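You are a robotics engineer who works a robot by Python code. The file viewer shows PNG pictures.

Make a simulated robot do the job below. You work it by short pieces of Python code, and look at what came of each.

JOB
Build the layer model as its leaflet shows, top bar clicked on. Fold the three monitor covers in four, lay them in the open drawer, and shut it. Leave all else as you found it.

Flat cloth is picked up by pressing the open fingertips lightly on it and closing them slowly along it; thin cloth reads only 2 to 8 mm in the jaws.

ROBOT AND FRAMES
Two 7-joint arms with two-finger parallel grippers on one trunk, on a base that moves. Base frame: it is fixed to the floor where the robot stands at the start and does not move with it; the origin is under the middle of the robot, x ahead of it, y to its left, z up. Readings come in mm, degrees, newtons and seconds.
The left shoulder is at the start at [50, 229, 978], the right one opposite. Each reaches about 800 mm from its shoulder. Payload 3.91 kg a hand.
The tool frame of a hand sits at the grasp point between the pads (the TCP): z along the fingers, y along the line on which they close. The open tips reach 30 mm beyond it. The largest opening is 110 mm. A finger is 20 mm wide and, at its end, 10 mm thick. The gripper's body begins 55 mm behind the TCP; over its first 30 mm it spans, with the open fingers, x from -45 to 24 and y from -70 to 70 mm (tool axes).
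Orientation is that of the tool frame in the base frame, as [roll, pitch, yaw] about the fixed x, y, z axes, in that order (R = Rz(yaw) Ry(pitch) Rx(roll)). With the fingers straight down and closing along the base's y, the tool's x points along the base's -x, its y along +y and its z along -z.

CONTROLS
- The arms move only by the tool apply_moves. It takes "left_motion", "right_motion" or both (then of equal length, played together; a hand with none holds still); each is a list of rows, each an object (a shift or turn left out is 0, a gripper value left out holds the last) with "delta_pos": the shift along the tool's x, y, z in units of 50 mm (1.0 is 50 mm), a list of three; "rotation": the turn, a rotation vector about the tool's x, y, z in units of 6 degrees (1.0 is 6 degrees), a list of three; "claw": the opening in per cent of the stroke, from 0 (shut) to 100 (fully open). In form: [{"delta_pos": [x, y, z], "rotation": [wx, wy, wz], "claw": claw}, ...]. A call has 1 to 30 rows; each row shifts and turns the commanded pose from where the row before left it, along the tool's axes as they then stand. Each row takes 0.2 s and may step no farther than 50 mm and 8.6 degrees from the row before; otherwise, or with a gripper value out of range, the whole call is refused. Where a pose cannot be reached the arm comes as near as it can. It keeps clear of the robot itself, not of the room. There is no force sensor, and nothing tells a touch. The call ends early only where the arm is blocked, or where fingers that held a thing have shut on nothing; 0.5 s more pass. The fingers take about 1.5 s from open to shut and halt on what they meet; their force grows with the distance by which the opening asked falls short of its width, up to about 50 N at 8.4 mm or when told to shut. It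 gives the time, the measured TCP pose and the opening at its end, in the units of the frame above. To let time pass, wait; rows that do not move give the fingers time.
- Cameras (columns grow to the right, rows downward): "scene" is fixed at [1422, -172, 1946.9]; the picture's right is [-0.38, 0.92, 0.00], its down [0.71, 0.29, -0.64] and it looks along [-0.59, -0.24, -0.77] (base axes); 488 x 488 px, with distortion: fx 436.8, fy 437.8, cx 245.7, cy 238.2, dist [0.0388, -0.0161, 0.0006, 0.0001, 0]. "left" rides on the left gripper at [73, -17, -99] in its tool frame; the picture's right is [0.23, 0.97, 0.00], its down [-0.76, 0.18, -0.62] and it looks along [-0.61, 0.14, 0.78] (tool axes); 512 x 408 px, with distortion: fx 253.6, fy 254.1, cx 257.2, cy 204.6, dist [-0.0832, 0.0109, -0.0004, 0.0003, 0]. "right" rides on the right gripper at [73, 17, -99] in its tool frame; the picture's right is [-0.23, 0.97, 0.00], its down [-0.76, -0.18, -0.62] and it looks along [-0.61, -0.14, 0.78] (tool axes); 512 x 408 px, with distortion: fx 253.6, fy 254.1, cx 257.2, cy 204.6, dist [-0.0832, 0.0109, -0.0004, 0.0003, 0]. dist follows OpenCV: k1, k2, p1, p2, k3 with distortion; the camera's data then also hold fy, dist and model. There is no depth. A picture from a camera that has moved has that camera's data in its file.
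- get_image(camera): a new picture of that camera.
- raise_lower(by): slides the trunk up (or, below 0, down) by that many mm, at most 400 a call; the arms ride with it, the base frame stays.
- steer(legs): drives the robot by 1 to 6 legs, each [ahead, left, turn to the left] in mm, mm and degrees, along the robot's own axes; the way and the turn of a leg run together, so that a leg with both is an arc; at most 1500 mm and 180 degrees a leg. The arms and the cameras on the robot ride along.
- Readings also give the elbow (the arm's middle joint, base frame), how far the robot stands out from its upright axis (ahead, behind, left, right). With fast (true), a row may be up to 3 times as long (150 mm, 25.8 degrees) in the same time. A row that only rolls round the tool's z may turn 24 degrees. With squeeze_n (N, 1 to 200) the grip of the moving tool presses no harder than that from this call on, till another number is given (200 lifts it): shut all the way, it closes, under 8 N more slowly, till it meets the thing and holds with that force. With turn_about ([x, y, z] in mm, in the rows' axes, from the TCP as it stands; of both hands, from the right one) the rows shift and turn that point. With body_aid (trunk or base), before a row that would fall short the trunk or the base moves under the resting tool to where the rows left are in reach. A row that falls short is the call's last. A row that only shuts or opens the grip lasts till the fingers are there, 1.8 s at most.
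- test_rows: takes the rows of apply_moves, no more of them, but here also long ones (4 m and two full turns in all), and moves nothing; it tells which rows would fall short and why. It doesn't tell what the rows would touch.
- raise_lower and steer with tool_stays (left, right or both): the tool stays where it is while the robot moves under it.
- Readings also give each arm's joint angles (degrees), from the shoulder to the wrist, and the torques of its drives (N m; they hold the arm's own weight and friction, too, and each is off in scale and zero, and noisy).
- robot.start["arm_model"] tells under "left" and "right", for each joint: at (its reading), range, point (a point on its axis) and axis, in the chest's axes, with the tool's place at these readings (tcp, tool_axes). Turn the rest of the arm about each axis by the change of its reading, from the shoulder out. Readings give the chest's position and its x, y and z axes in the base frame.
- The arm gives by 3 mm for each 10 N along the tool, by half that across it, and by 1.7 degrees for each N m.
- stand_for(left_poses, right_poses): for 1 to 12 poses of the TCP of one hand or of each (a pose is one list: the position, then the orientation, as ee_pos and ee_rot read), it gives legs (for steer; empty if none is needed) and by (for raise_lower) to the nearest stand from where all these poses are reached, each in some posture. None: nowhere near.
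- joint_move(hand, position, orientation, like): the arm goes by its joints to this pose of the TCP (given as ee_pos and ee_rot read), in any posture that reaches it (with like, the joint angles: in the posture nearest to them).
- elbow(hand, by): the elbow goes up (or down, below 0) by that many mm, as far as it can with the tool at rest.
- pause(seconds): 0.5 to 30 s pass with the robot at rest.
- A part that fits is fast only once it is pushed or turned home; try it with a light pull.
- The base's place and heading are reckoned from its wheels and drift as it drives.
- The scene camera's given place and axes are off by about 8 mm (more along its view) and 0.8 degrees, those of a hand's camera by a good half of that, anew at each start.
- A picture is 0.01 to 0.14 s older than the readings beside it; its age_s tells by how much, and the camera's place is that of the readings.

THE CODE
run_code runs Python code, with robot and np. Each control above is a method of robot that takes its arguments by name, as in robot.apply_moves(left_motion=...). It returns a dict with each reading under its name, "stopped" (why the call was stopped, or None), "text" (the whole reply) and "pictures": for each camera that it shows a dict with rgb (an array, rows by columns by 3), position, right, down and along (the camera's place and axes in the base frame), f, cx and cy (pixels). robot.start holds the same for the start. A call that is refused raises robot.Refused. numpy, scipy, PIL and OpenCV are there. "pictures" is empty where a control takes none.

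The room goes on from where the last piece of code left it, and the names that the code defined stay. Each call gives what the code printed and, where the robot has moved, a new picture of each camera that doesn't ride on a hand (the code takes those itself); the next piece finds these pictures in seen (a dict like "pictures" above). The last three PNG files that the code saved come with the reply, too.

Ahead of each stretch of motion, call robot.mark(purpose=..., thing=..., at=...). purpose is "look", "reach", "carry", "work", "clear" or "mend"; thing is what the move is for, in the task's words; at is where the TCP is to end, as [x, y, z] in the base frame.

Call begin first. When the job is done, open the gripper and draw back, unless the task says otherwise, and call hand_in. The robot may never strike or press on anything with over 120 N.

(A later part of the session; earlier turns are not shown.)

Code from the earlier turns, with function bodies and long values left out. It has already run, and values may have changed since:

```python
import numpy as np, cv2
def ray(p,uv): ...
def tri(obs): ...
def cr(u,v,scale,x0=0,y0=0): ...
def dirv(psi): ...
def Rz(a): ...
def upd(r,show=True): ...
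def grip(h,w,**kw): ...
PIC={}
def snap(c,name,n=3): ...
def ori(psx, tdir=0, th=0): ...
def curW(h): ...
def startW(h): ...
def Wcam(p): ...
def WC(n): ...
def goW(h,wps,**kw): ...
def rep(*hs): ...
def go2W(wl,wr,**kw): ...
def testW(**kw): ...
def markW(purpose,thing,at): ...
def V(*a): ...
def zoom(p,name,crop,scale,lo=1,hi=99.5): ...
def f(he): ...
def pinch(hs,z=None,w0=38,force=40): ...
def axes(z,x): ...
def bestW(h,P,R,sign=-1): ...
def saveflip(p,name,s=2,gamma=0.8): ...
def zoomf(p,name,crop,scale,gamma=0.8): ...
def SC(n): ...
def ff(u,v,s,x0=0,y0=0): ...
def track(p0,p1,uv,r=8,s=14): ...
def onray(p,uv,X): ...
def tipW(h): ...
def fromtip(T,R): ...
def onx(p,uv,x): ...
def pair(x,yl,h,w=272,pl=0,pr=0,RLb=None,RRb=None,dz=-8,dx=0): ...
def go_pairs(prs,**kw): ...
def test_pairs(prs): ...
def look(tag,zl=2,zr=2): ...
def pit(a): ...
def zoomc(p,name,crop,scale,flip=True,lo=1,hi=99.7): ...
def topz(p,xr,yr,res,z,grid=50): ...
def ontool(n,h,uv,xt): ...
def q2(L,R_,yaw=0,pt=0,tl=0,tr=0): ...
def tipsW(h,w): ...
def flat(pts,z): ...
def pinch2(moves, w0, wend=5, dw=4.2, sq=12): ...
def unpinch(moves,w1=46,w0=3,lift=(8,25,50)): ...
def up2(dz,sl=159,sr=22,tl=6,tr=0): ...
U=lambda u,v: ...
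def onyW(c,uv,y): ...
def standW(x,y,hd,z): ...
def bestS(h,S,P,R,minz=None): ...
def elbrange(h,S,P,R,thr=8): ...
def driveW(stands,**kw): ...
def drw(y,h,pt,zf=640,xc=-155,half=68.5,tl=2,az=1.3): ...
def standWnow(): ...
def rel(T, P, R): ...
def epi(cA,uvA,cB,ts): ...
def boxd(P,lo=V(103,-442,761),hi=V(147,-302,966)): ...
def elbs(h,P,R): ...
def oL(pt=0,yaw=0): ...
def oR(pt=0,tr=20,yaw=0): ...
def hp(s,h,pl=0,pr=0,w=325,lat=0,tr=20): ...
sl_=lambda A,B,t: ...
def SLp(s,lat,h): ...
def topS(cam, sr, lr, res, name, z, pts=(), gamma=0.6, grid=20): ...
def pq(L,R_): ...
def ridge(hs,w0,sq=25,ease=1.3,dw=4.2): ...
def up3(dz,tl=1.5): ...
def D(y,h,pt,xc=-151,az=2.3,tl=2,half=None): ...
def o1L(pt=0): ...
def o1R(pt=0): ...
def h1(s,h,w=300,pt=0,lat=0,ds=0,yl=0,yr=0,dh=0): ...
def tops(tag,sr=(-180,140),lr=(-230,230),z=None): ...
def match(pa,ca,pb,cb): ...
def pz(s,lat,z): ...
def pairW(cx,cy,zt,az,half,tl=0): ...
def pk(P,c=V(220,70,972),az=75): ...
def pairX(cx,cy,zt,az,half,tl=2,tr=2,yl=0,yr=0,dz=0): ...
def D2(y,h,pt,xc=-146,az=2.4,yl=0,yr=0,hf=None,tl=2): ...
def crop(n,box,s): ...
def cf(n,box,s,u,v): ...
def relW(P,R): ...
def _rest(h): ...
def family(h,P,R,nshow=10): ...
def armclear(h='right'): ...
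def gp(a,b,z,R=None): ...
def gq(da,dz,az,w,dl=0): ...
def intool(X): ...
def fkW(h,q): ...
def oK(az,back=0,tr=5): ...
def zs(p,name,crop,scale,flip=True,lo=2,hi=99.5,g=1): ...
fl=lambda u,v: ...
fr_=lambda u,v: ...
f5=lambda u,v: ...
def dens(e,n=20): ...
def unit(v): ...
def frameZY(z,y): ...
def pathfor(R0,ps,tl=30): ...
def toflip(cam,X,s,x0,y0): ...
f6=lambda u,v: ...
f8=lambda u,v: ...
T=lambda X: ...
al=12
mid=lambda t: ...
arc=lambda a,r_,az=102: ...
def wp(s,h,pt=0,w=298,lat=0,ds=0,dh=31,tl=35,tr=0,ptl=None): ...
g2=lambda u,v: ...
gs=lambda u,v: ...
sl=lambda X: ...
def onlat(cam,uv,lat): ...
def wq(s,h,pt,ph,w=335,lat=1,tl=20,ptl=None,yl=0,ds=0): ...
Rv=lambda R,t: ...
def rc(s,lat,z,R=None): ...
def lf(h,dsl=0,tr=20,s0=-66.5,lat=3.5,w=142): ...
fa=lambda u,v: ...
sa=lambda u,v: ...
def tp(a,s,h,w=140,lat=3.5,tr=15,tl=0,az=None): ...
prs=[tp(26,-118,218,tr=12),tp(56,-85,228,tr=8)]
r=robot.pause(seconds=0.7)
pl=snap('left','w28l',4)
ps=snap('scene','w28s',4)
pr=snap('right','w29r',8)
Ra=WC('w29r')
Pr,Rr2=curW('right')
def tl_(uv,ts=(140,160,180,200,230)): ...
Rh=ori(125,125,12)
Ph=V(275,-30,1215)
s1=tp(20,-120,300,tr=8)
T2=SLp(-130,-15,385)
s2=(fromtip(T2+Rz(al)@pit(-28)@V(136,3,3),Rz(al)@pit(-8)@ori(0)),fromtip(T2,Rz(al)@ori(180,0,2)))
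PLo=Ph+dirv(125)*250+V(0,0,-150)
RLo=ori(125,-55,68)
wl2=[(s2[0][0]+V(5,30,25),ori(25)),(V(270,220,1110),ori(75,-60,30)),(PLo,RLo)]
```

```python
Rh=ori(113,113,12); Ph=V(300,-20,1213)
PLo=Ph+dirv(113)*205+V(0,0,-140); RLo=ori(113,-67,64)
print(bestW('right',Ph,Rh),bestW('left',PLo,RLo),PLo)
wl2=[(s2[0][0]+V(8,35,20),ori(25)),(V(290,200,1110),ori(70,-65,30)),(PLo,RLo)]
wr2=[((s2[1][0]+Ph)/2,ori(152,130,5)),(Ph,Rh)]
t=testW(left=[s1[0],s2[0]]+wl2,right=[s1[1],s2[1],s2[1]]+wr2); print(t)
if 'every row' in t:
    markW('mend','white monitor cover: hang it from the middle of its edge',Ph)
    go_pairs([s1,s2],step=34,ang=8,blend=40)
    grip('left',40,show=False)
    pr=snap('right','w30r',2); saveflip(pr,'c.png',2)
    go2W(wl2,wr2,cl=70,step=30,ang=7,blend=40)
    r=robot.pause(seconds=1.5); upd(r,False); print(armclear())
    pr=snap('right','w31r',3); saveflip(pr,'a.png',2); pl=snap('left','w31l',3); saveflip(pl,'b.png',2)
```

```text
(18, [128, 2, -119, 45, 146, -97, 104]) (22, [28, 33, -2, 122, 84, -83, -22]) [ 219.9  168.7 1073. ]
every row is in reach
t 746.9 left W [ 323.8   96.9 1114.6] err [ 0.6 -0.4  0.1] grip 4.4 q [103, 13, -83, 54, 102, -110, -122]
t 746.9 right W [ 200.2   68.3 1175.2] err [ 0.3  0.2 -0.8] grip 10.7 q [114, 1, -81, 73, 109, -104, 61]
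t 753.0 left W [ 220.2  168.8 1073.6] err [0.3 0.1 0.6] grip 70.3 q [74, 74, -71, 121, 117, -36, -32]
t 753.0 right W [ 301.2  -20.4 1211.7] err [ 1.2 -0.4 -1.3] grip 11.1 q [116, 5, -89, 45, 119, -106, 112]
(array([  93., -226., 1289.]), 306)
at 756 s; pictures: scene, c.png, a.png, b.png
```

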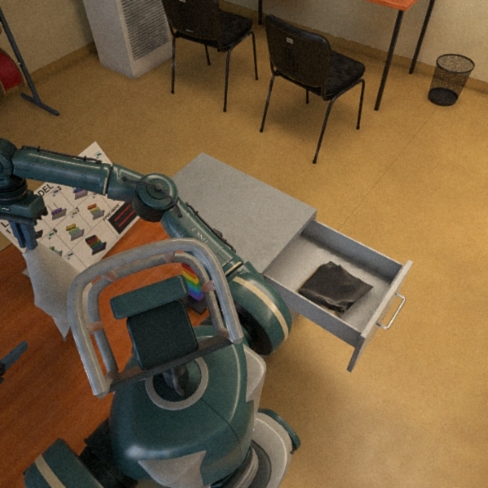

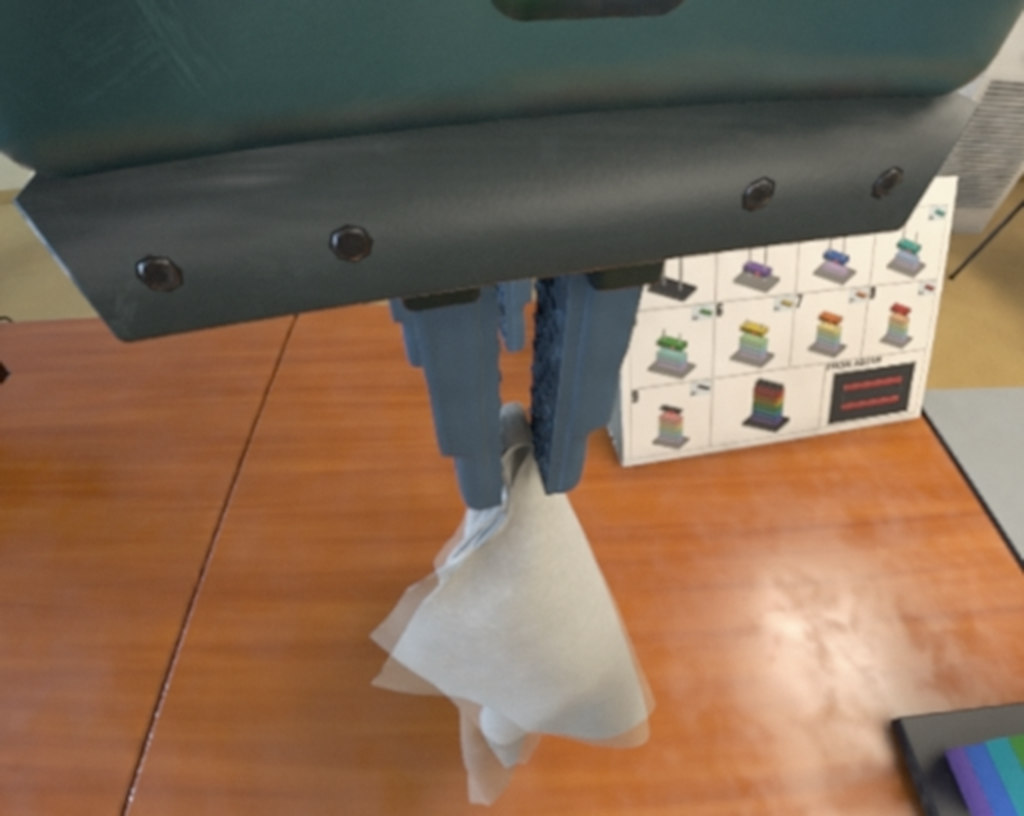

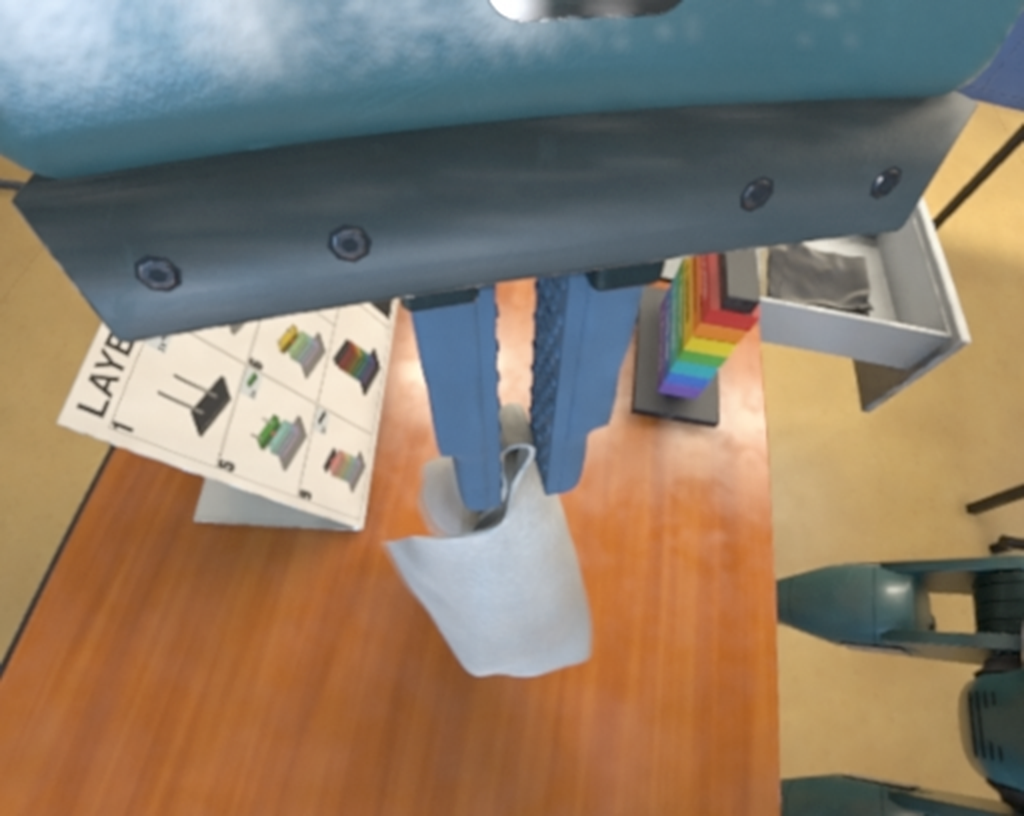

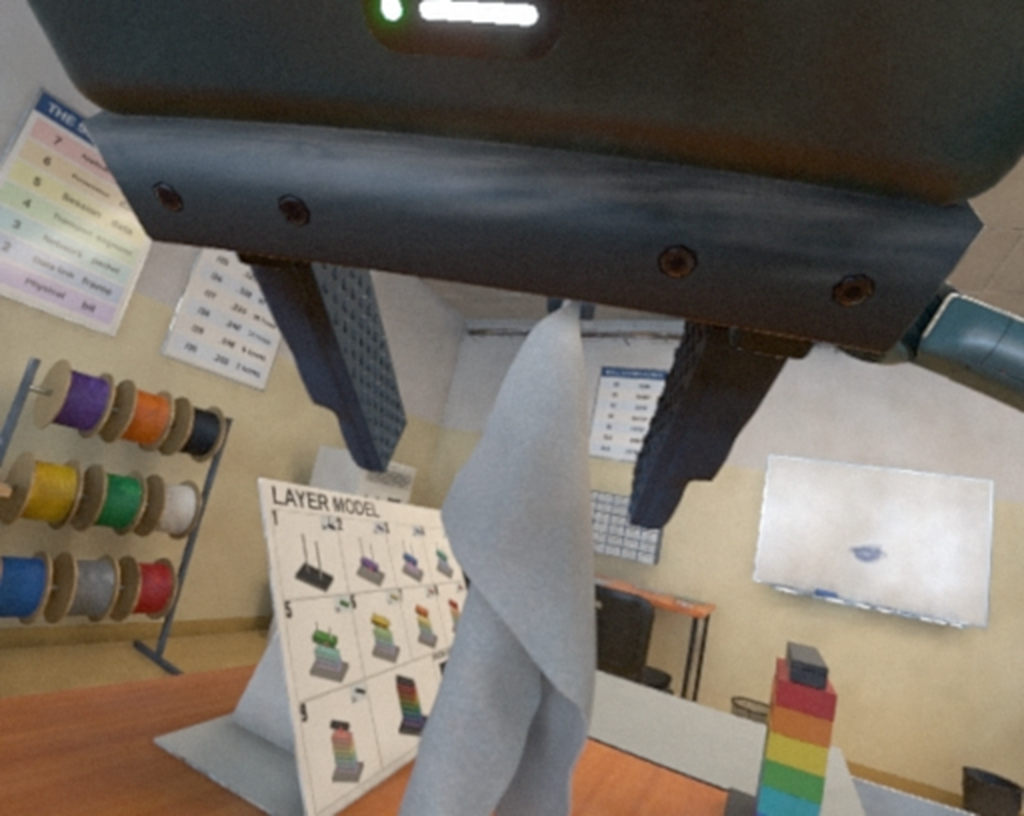

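```python
pr=snap('right','w32r',6); zs(pr,'a.png',(180,190,310,350),6.5,hi=99.7,lo=5); pl=snap('left','w32l',6); zs(pl,'b.png',(190,140,320,408),4,hi=92,lo=5); ps=snap('scene','w32s',6); zoom(ps,'c.png',(0,220,110,360),7)
```

```text
at 756 s; pictures: a.png, b.png, c.png
```

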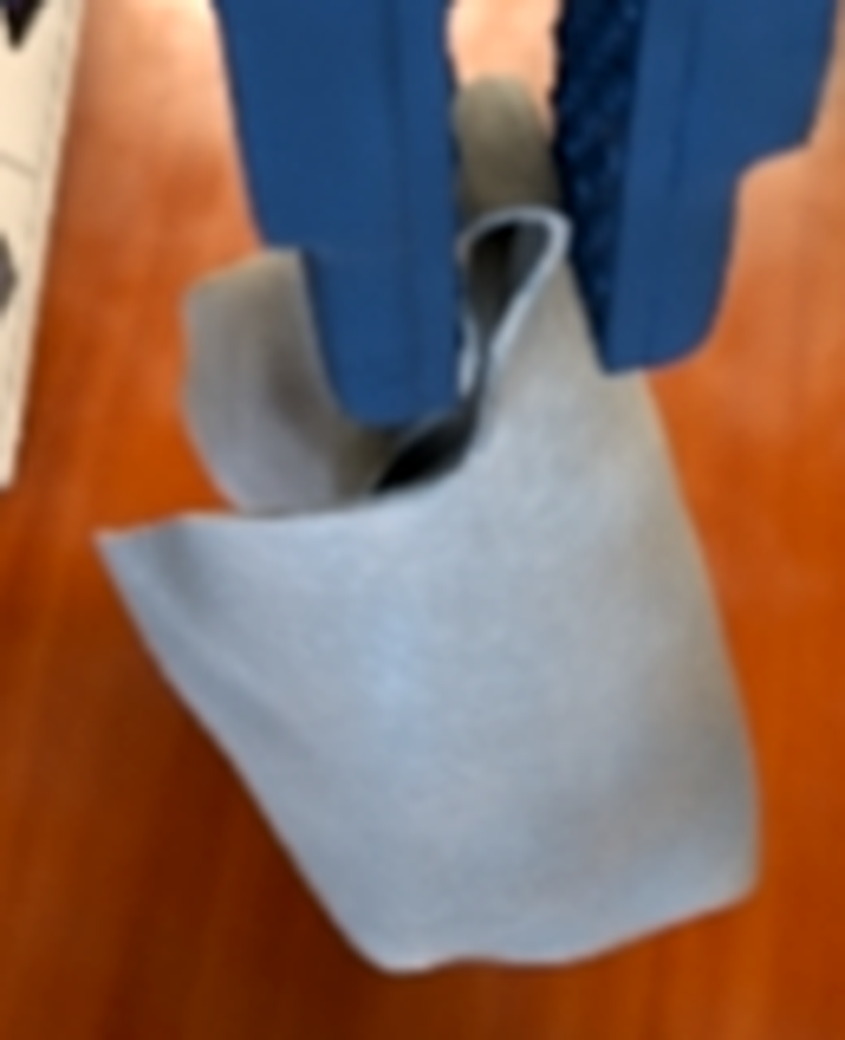

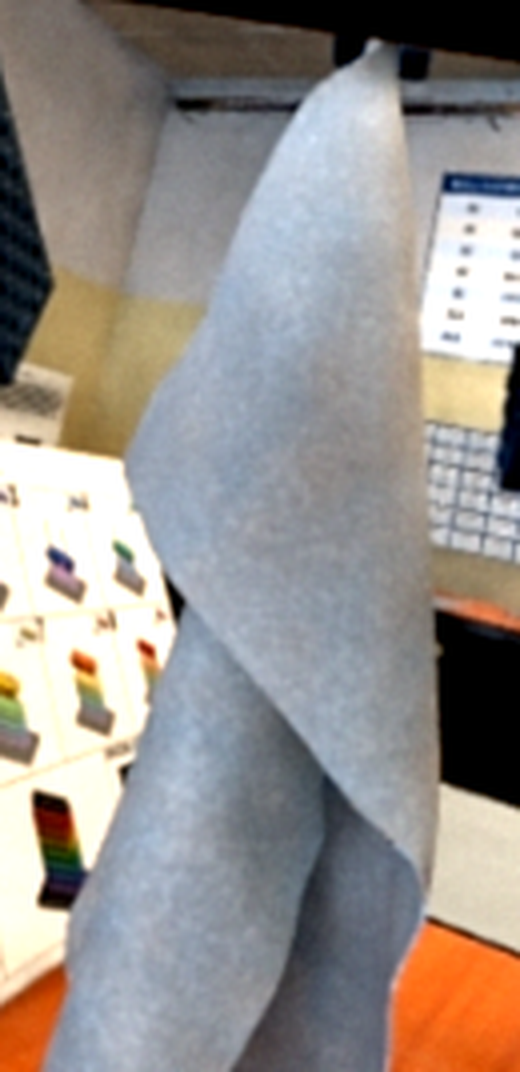

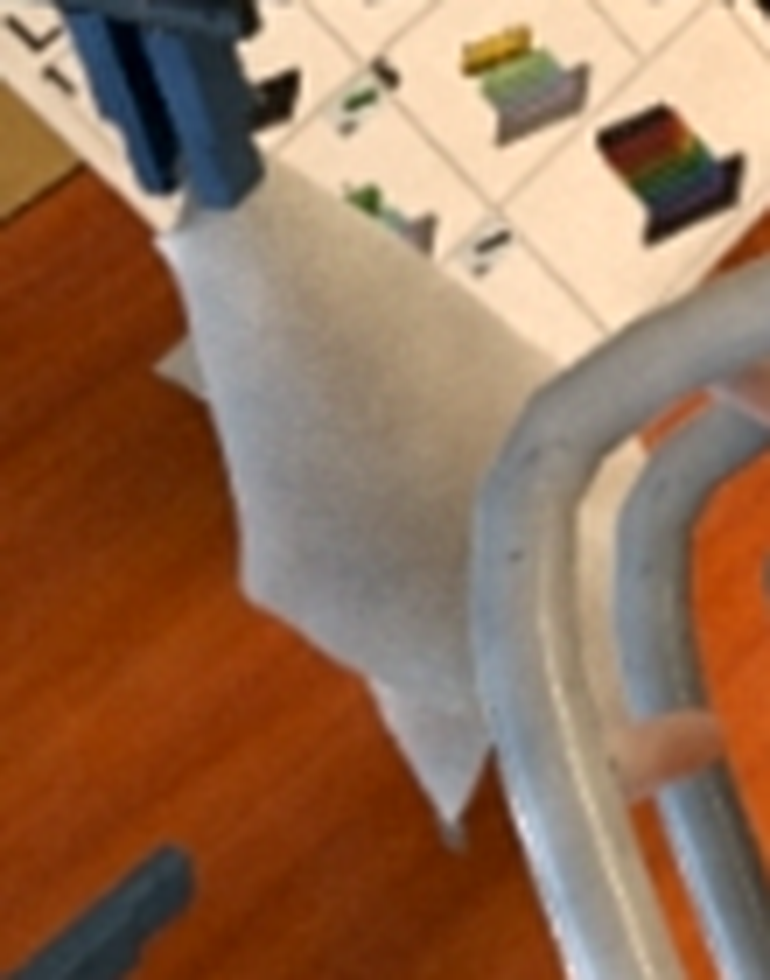

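```python
Ra=WC('w32r'); La=WC('w32l'); Sa=SC('w32s')
X,res=tri([(Ra,ff(97,538,6.5,180,190)),(La,ff(127,465,4,190,140))]); print(X.round(),res)
X2,res=tri([(Ra,ff(97,538,6.5,180,190)),(Sa,cr(155,368,7,0,220))]); print(X2.round(),res)
X3,res=tri([(Ra,ff(390,968,6.5,180,190)),(Sa,cr(247,598,7,0,220))]); print('bend',X3.round(),res)
X4,res=tri([(Ra,ff(755,885,6.5,180,190)),(La,ff(425,900,4,190,140))]); print('roll end',X4.round(),res)
for q in [(150,540),(185,600),(250,680),(325,775)]:
    c=[]
    for a in dens([(97,538),(170,680),(260,800),(385,965),(560,965),(755,885)]):
        Y,res=tri([(Ra,ff(*a,6.5,180,190)),(La,ff(*q,4,190,140))]); c.append((np.abs(np.array(res)).sum(),Y))
    c.sort(key=lambda z:z[0]); print(q,c[0][1].round(),round(c[0][0],1))
print(tipW('right'))
```

```text
[ 360.  -11. 1040.] [array([ 0.1, -0. ]), array([-0.1, -0. ])]
[ 349.    9. 1090.] [array([  3.8, -12.8]), array([ 3.9, -3.4])]
bend [ 298.   46. 1024.] [array([ 0.7, -1.7]), array([ 0.7, -0.4])]
roll end [227.  18. 956.] [array([-0.2,  0. ]), array([0.3, 0. ])]
(150, 540) [ 319.   28. 1022.] 0.2
(185, 600) [ 295.   44. 1012.] 0.2
(250, 680) [273.  40. 997.] 0.4
(325, 775) [253.  32. 980.] 0.3
[ 297.6  -14.3 1183.7]
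at 756 s; pictures: none, as the robot has not moved
```

```python
Th=tipW('right'); R0=startW('right')[1]
Ce=Th+Rz(135)@(V(360,-11,1040)-Th); print(Ce)
RLo=ori(94,-86,72); PLo=Ce-RLo[:,2]*125
print(bestW('left',PLo,RLo))
wr=[fromtip(Th,Rz(a)@R0) for a in (45,90,135)]
markW('reach','white monitor cover: both top corners',Ce)
go2W([(PLo,RLo)],wr,cl=50,step=30,ang=6.5,blend=20)
r=robot.pause(seconds=2.0); upd(r,False); print(armclear())
pr=snap('right','w33r',3); saveflip(pr,'a.png',2); pl=snap('left','w33l',3); saveflip(pl,'b.png',2); zs(pl,'c.png',(190,170,350,370),5,hi=90,lo=4)
```

```text
[ 251.1   27.6 1040. ]
(40, [40, 42, -21, 104, 112, -73, -46])
NOT RUN: right hand would fall short: row 11, 13, 15 (row 11: joint 5, 6 at its end (1 is at the shoulder); short by 2.0 mm and 6.0 degrees; another posture of the arm reaches the last pose; with body_aid the robot looks for a place from which the rows are in reach)
(array([  93., -226., 1289.]), 306)
at 758 s; pictures: scene, a.png, b.png, c.png
```

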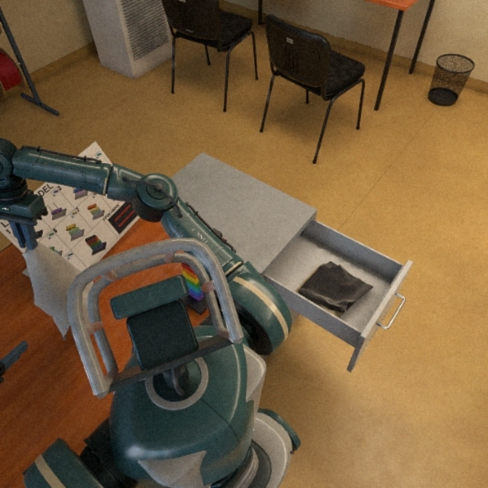

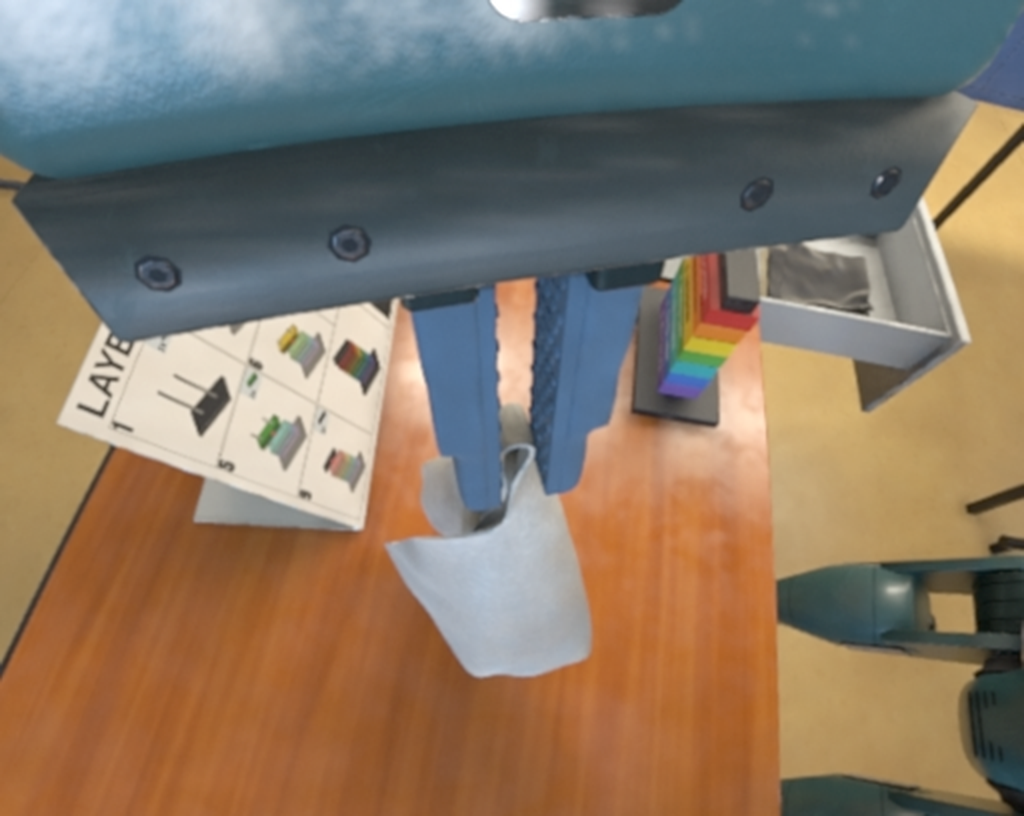

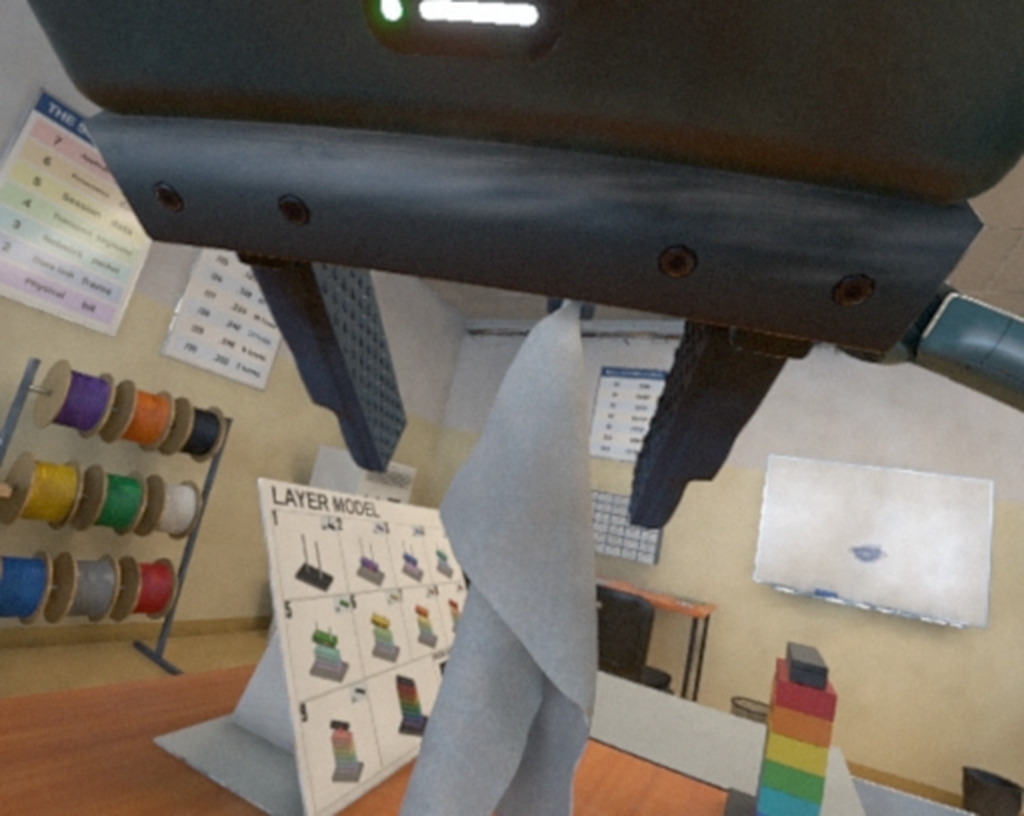

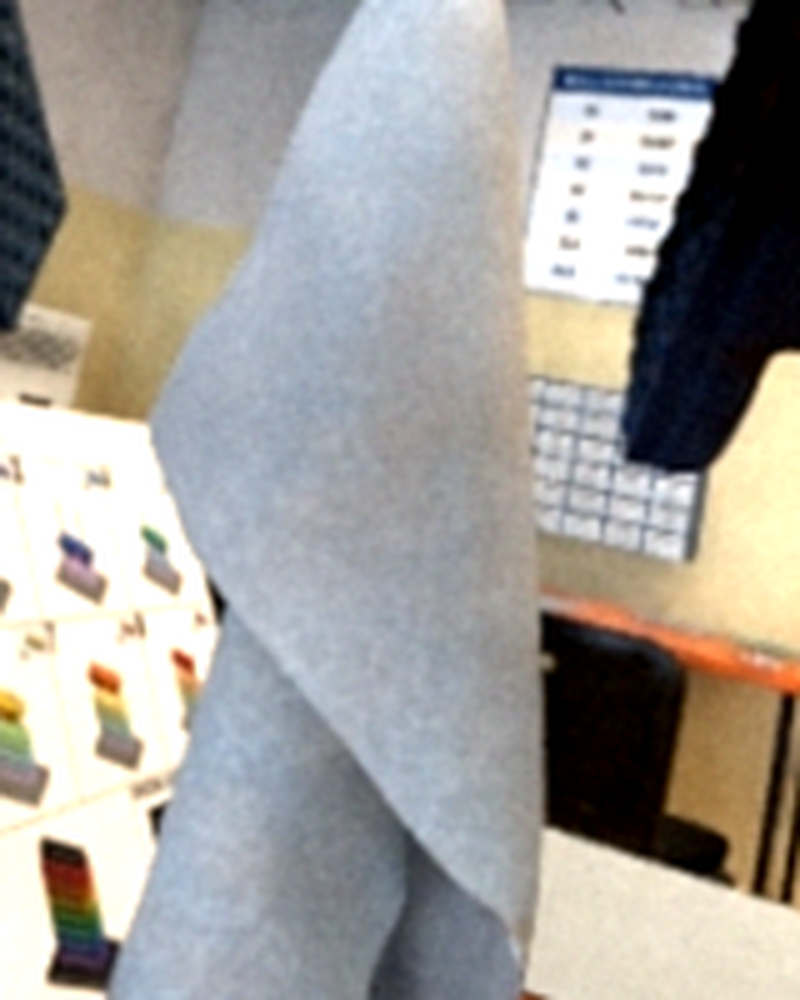

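```python
Th2=Th+V(-8,0,-12)
Ce=Th2+Rz(135)@(V(360,-11,1040)-Th); PLo=Ce-RLo[:,2]*125
wr=[fromtip(Th+(Th2-Th)*t,ori(113+135*t,113-40*t,12-5*t)) for t in (1/3,2/3,1)]
markW('reach','white monitor cover: both top corners',Ce)
ok=go2W([(PLo,RLo)],wr,cl=50,step=30,ang=6.5,blend=20)
r=robot.pause(seconds=1.5); upd(r,False); print(armclear())
pr=snap('right','w33r',3); saveflip(pr,'a.png',2); pl=snap('left','w33l',3); saveflip(pl,'b.png',2); zs(pl,'c.png',(190,170,350,370),5,hi=90,lo=4)
```

```text
t 763.3 left W [ 235.5  145.9 1066.4] err [ 0.7 -0.2 -0.2] grip 50.3 q [66, 62, -65, 105, 140, -50, -65]
t 763.3 right W [ 290.3  -18.1 1199.9] err [ 1.8 -0.4 -1.5] grip 2.6 q [112, 9, -80, 58, 106, -106, -15]
(array([  99., -245., 1271.]), 292)
at 766 s; pictures: scene, a.png, b.png, c.png
```

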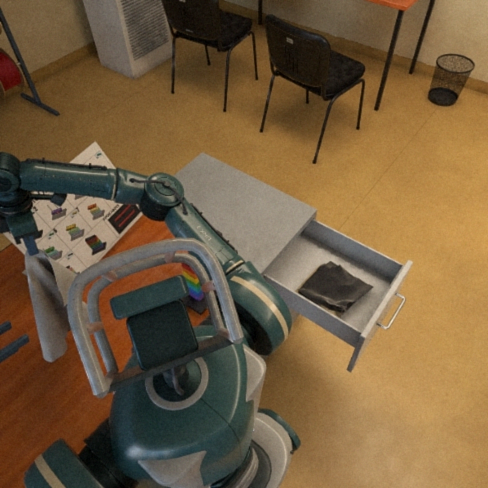

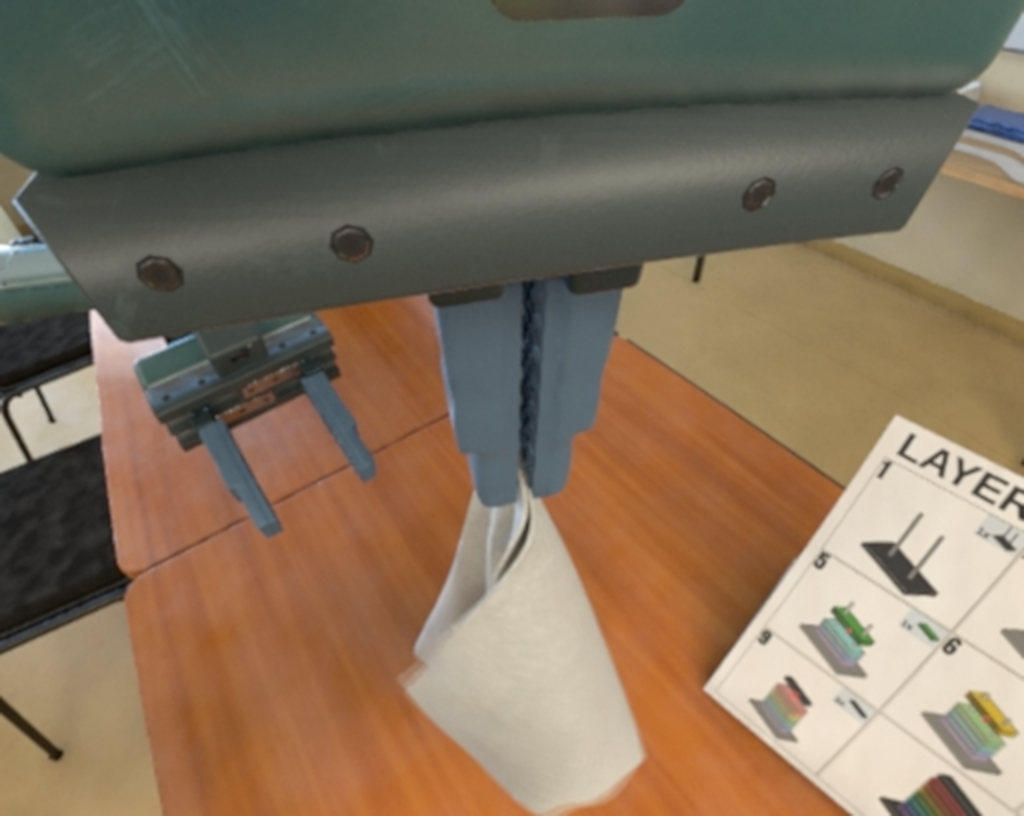

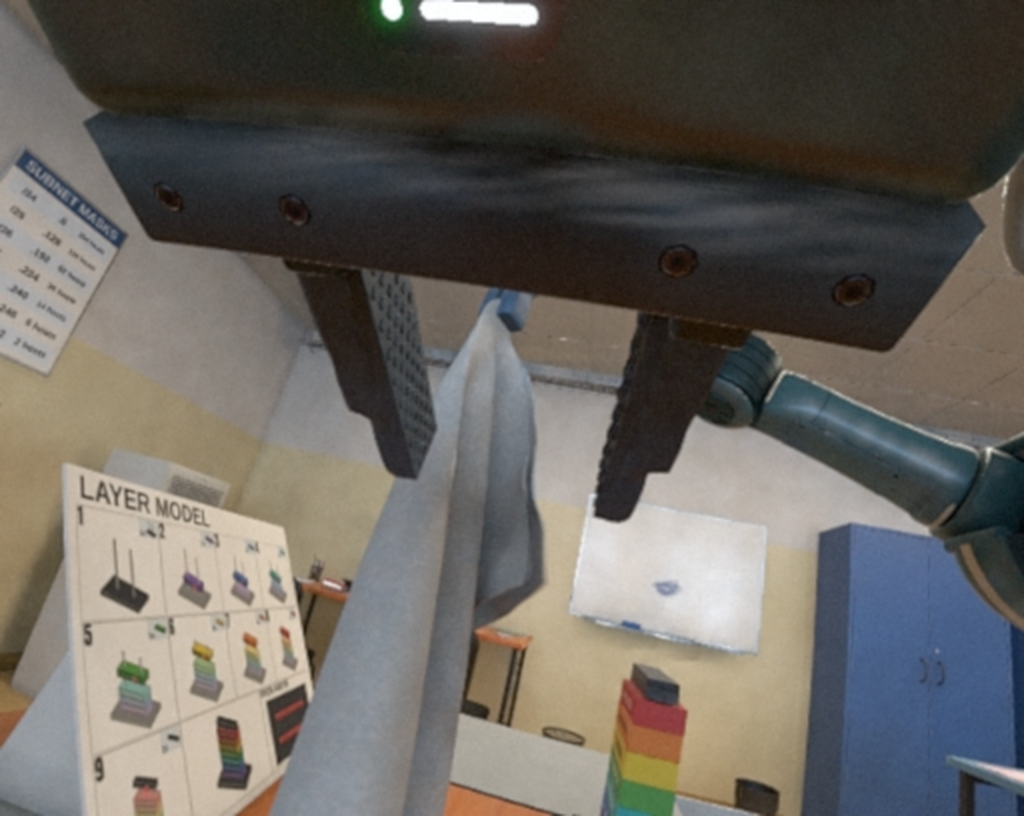

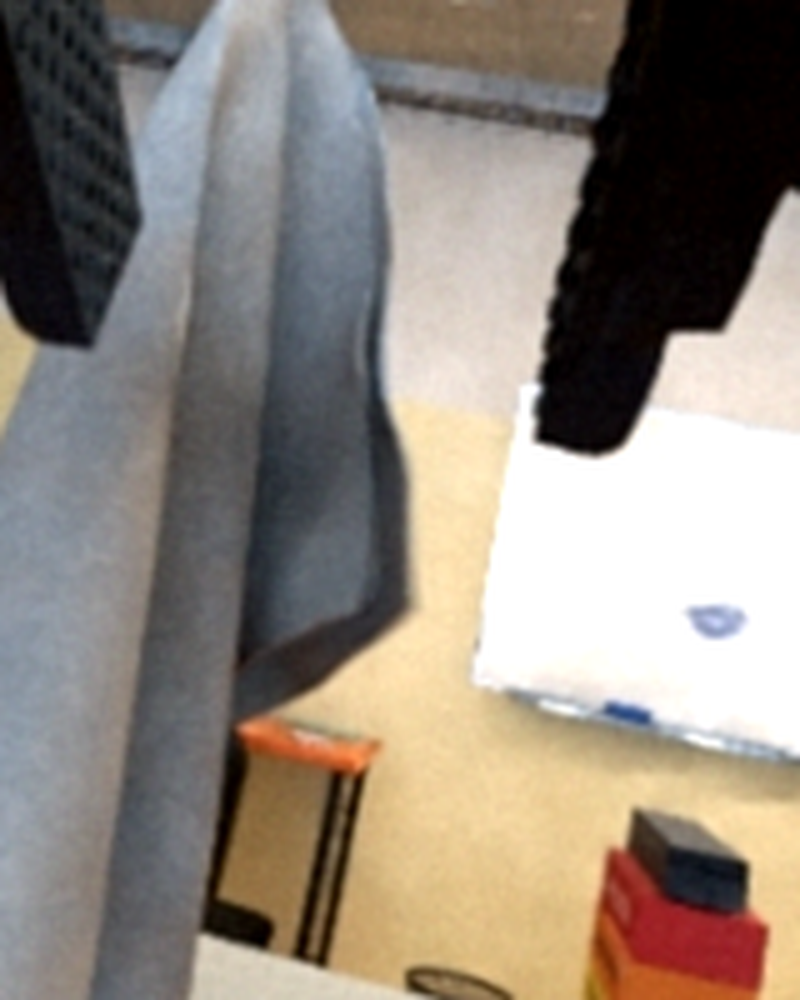

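```python
pr=snap('right','w34r',5); zs(pr,'a.png',(180,215,340,408),5,hi=99.7,lo=5); pl=snap('left','w34l',5); zs(pl,'b.png',(190,140,320,340),5,hi=80,lo=4); ps=snap('scene','w34s',5); zoom(ps,'c.png',(0,230,110,380),6.5); rep('right')
```

```text
t 764.9 right W [ 290.5  -18.  1199.7] err [ 2.  -0.3 -1.7] grip 2.6 q [112, 9, -80, 58, 106, -106, -15]
at 768 s; pictures: a.png, b.png, c.png
```

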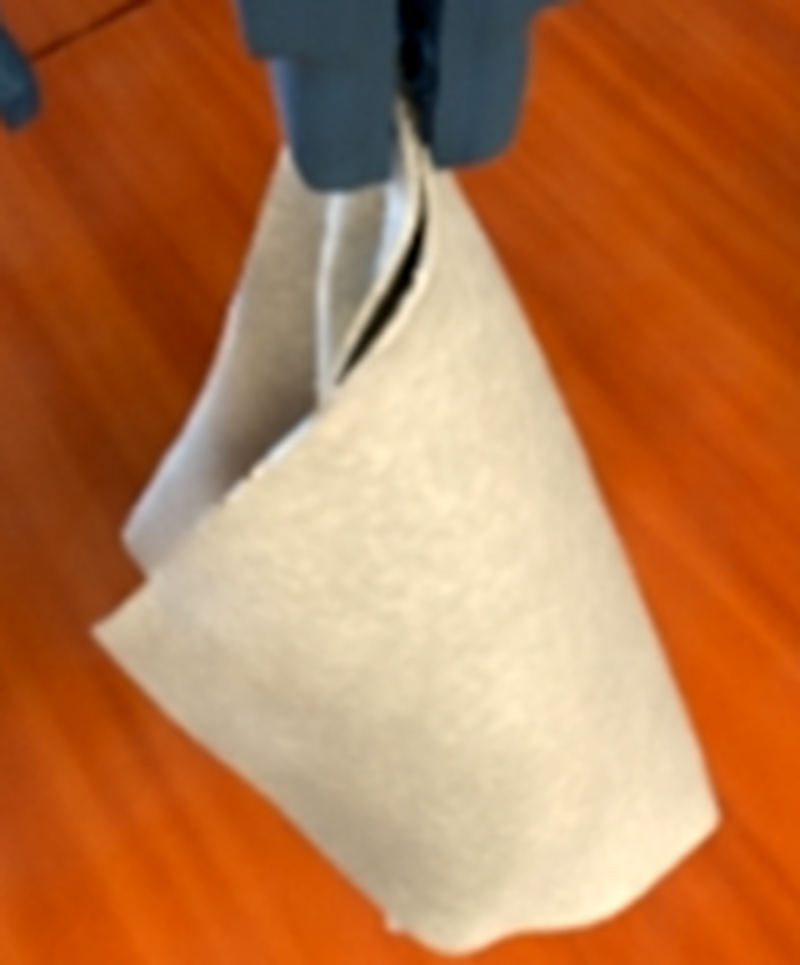

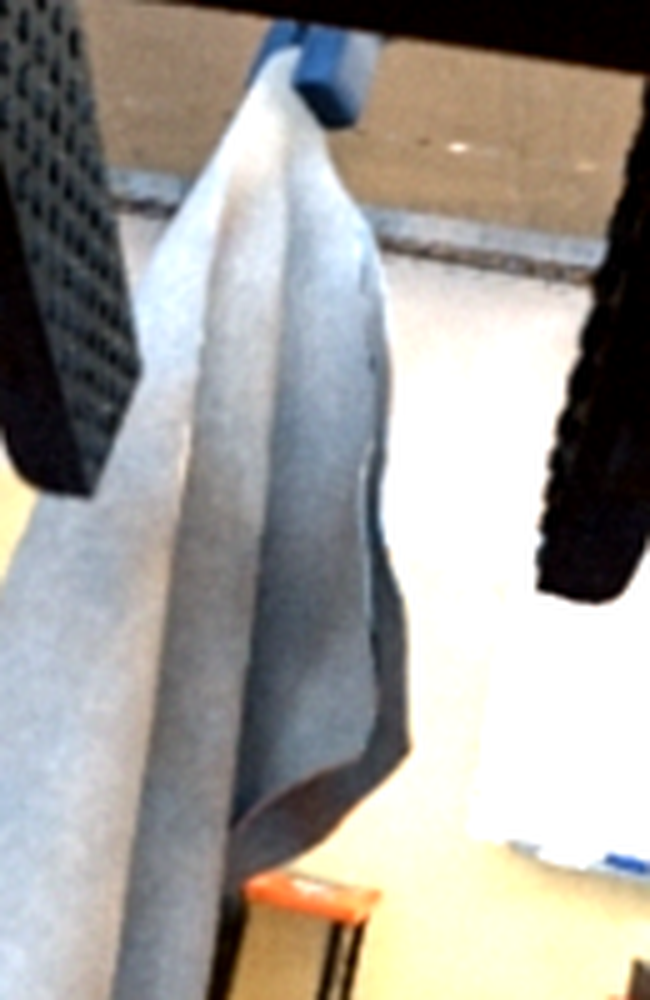

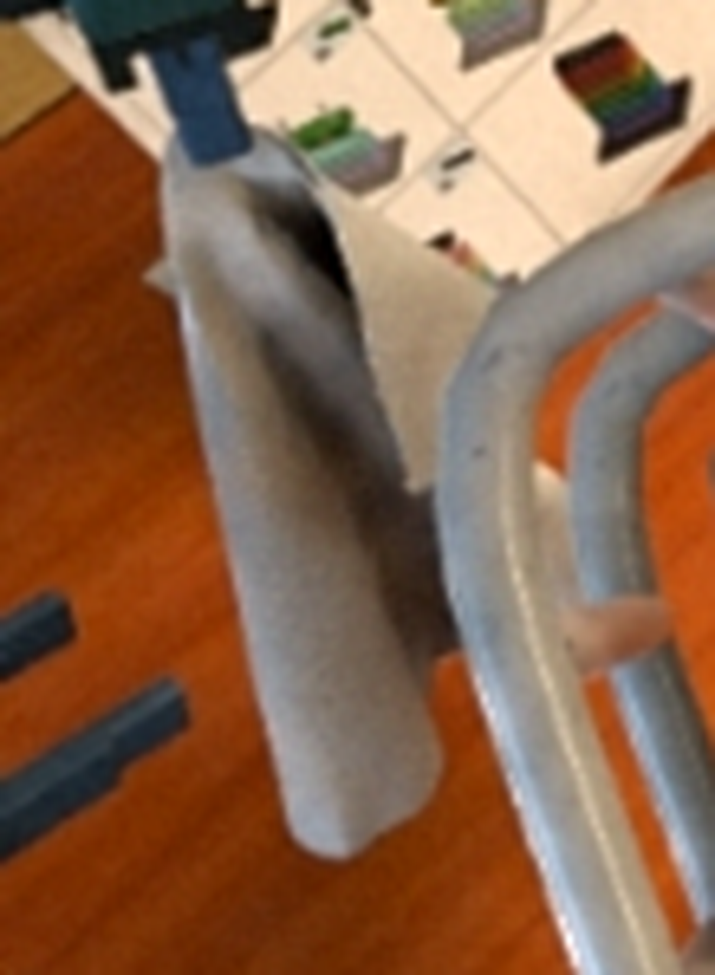

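```python
Ra=WC('w34r'); La=WC('w34l'); Sa=SC('w34s')
fa=lambda u,v:np.array(ff(u,v,5,180,215)); fb=lambda u,v:np.array(ff(u,v,5,190,140))
Co,res=tri([(Ra,fa(93,630)),(La,fb(410,750))]); print('outer',Co.round(),res)
X,res=tri([(Sa,cr(408,490,6.5,0,230)),(La,fb(410,750))]); print('outer s',X.round(),res)
def match(qs,poly):
    for q in qs:
        c=[]
        for a in dens(poly):
            Y,res=tri([(Ra,fa(*a)),(La,fb(*q))]); c.append((np.abs(np.array(res)).sum(),Y))
        c.sort(key=lambda z:z[0]); print(q,c[0][1].round(),round(c[0][0],1))
print('side'); match([(370,795),(325,840),(280,865),(245,880)],[(93,630),(170,715),(270,800),(390,920),(455,952)])
print('top'); match([(408,680),(403,600),(385,520),(390,400),(385,290),(360,215)],[(93,630),(150,578),(240,485),(320,412),(400,310),(430,240),(425,150)])
for t in (235,250,265):
    print('inner ray',(np.array(La['position'])+unit(ray(La,fb(367,755)))*t).round())
print(np.linalg.norm(Co-La['position']),La['position'])
X,res=tri([(Ra,fa(122,540)),(Sa,cr(340,857,6.5,0,230))]); print('roll bottom',X.round(),res)
for z in (1000,1030,1060): print('roll edge at',z,[ (np.array(La['position'])+unit(ray(La,fb(245,720)))*t).round() for t in (220,250,280)]); break
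```

```text
outer [ 231.    7. 1033.] [array([ 0.9, -0.7]), array([1. , 0.2])]
outer s [ 232.   11. 1035.] [array([1.2, 1. ]), array([2.7, 3.1])]
side
(370, 795) [ 238.  -15. 1023.] 0.0
(325, 840) [ 249.  -48. 1010.] 0.0
(280, 865) [ 260.  -71. 1001.] 2.8
(245, 880) [264. -70. 996.] 12.3
top
(408, 680) [ 233.    2. 1046.] 0.0
(403, 600) [ 238.   -4. 1062.] 0.2
(385, 520) [ 246.   -9. 1079.] 0.7
(390, 400) [ 251.  -19. 1109.] 0.0
(385, 290) [ 259.  -30. 1140.] 0.3
(360, 215) [ 271.  -36. 1162.] 0.2
inner ray [ 235.   29. 1029.]
inner ray [ 237.   14. 1030.]
inner ray [ 238.   -0. 1030.]
257.20306035659183 [ 211.1  263.1 1024.5]
roll bottom [248.  98. 859.] [array([-0.4,  3.5]), array([ 2.3, -0.2])]
roll edge at 1000 [array([ 254.,   47., 1030.]), array([ 260.,   18., 1031.]), array([ 266.,  -11., 1032.])]
at 768 s; pictures: none, as the robot has not moved
```

```python
sd=unit(V(0.31,-0.89,-0.33)); nrm=unit(V(0.92,0.36,-0.12)); nrm=unit(nrm-sd*(nrm@sd))
Rg=frameZY(sd,nrm)
if Rg[2,0]>0: Rg=frameZY(sd,-nrm)
up_=-Rg[:,0]; print(Rg.round(2))
Tg=Co+sd*29+up_*11+nrm*3
goW('left',[fromtip(Tg-sd*50,Rg)],claw=30,step=24,ang=6)
pl=snap('left','w35l',5); zs(pl,'a.png',(170,130,350,340),4.8,hi=85,lo=3); pr=snap('right','w35r',4); zs(pr,'b.png',(150,215,340,408),5,hi=99.7,lo=5); rep('right')
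```

```text
[[-0.2  0.9  0.3]
 [ 0.3  0.4 -0.9]
 [-0.9 -0.1 -0.3]]
t 769.8 left W [ 220.1   50.1 1059.8] err [ 0.1 -0.2  0.5] grip 30.3 q [87, 56, -93, 121, 97, -16, -4]
t 769.8 right W [ 290.5  -18.  1199.7] err [ 2.  -0.3 -1.7] grip 2.6 q [112, 9, -80, 59, 105, -106, -15]
at 770 s; pictures: scene, a.png, b.png
```

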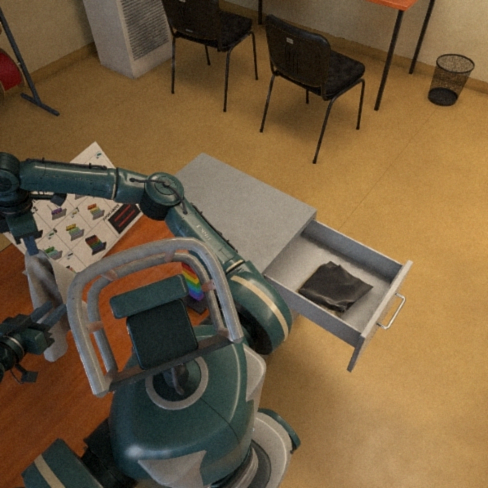

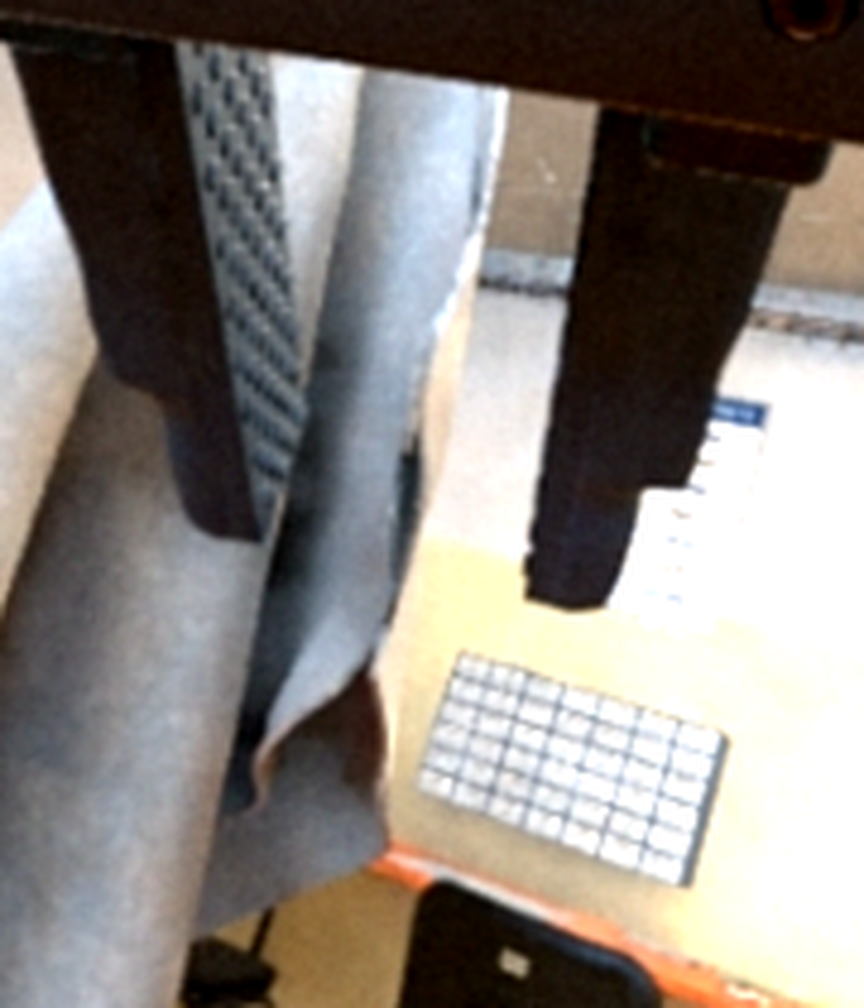

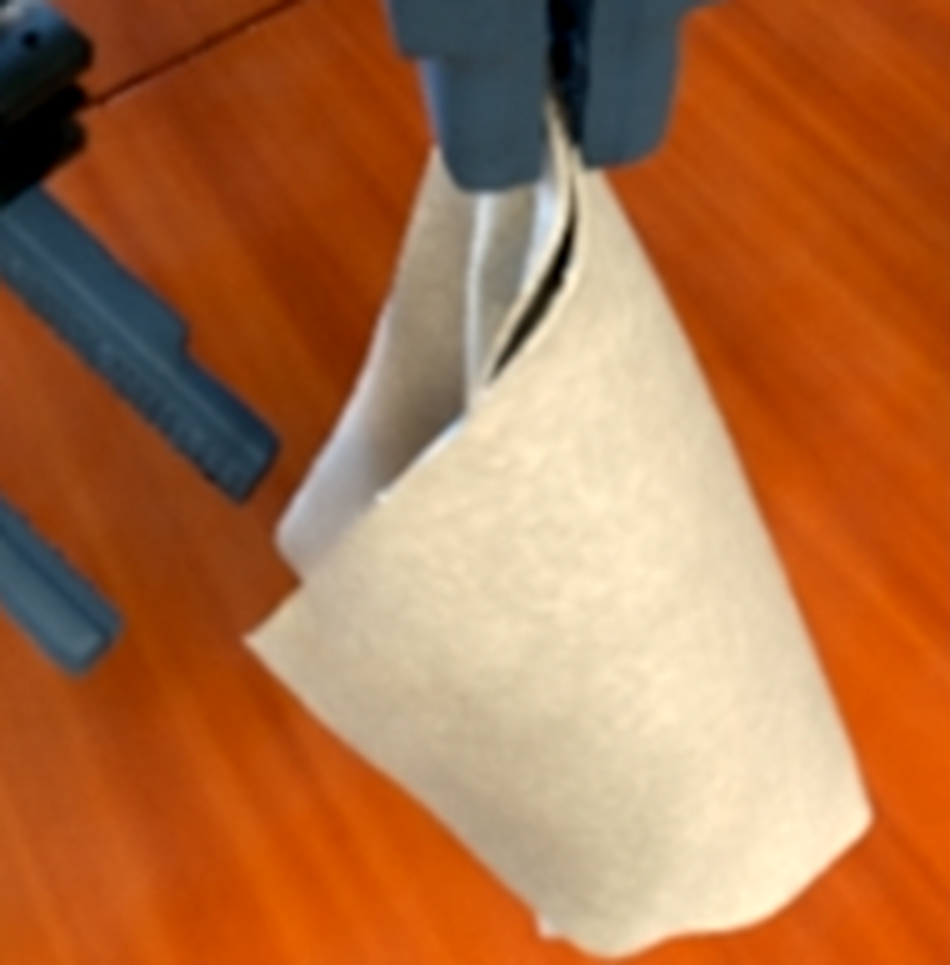

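```python
Lb=WC('w35l'); Rb=WC('w35r'); fc=lambda u,v:np.array(ff(u,v,4.8,170,130)); Pl,Rl=curW('left')
T=lambda X:(Rl.T@(X-Pl)).round(1)
zs(PIC['w35l'],'a.png',(205,215,275,320),10,hi=75,lo=3)
zs(PIC['w34l'],'b.png',(225,240,285,325),12,hi=55,lo=3)
X,res=tri([(Lb,fc(386,632)),(Rb,ff(245,638,5,150,215))]); print('outer',X.round(),T(X),res,toflip(Lb,Co,4.8,170,130))
for q in [(372,668),(330,700),(262,750)]:
    X,res=tri([(Lb,fc(*q)),(La,fb(367,755))]); print('inner',q,X.round(),T(X),res)
for q,q2 in [((262,750),(290,785)),((262,750),(320,768))]:
    X,res=tri([(Lb,fc(*q)),(La,fb(*q2))]); print('inner edge',q,X.round(),T(X),res)
```

```text
outer [ 234.    5. 1036.] [ 7.3 -1.2 52. ] [array([-3.4, -1.8]), array([-1.4,  2.6])] [410. 667.]
inner (372, 668) [ 238.    3. 1031.] [10.4  2.5 57.2] [array([ 0.3, -0.8]), array([-0.2,  0.6])]
inner (330, 700) [ 237.   13. 1027.] [16.3  5.5 49.1] [array([-1.2,  3.7]), array([ 0.4, -2.5])]
inner (262, 750) [ 234.   30. 1023.] [25.4  9.9 34.5] [array([-2.5, 11.3]), array([ 0.5, -7.3])]
inner edge (262, 750) [ 252.    1. 1018.] [17.9 15.8 67.7] [array([-1.2,  4. ]), array([ 0.4, -2.9])]
inner edge (262, 750) [ 245.   13. 1021.] [20.5 13.4 53.9] [array([-1.8,  7.5]), array([ 0.5, -5.1])]
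at 770 s; pictures: a.png, b.png
```

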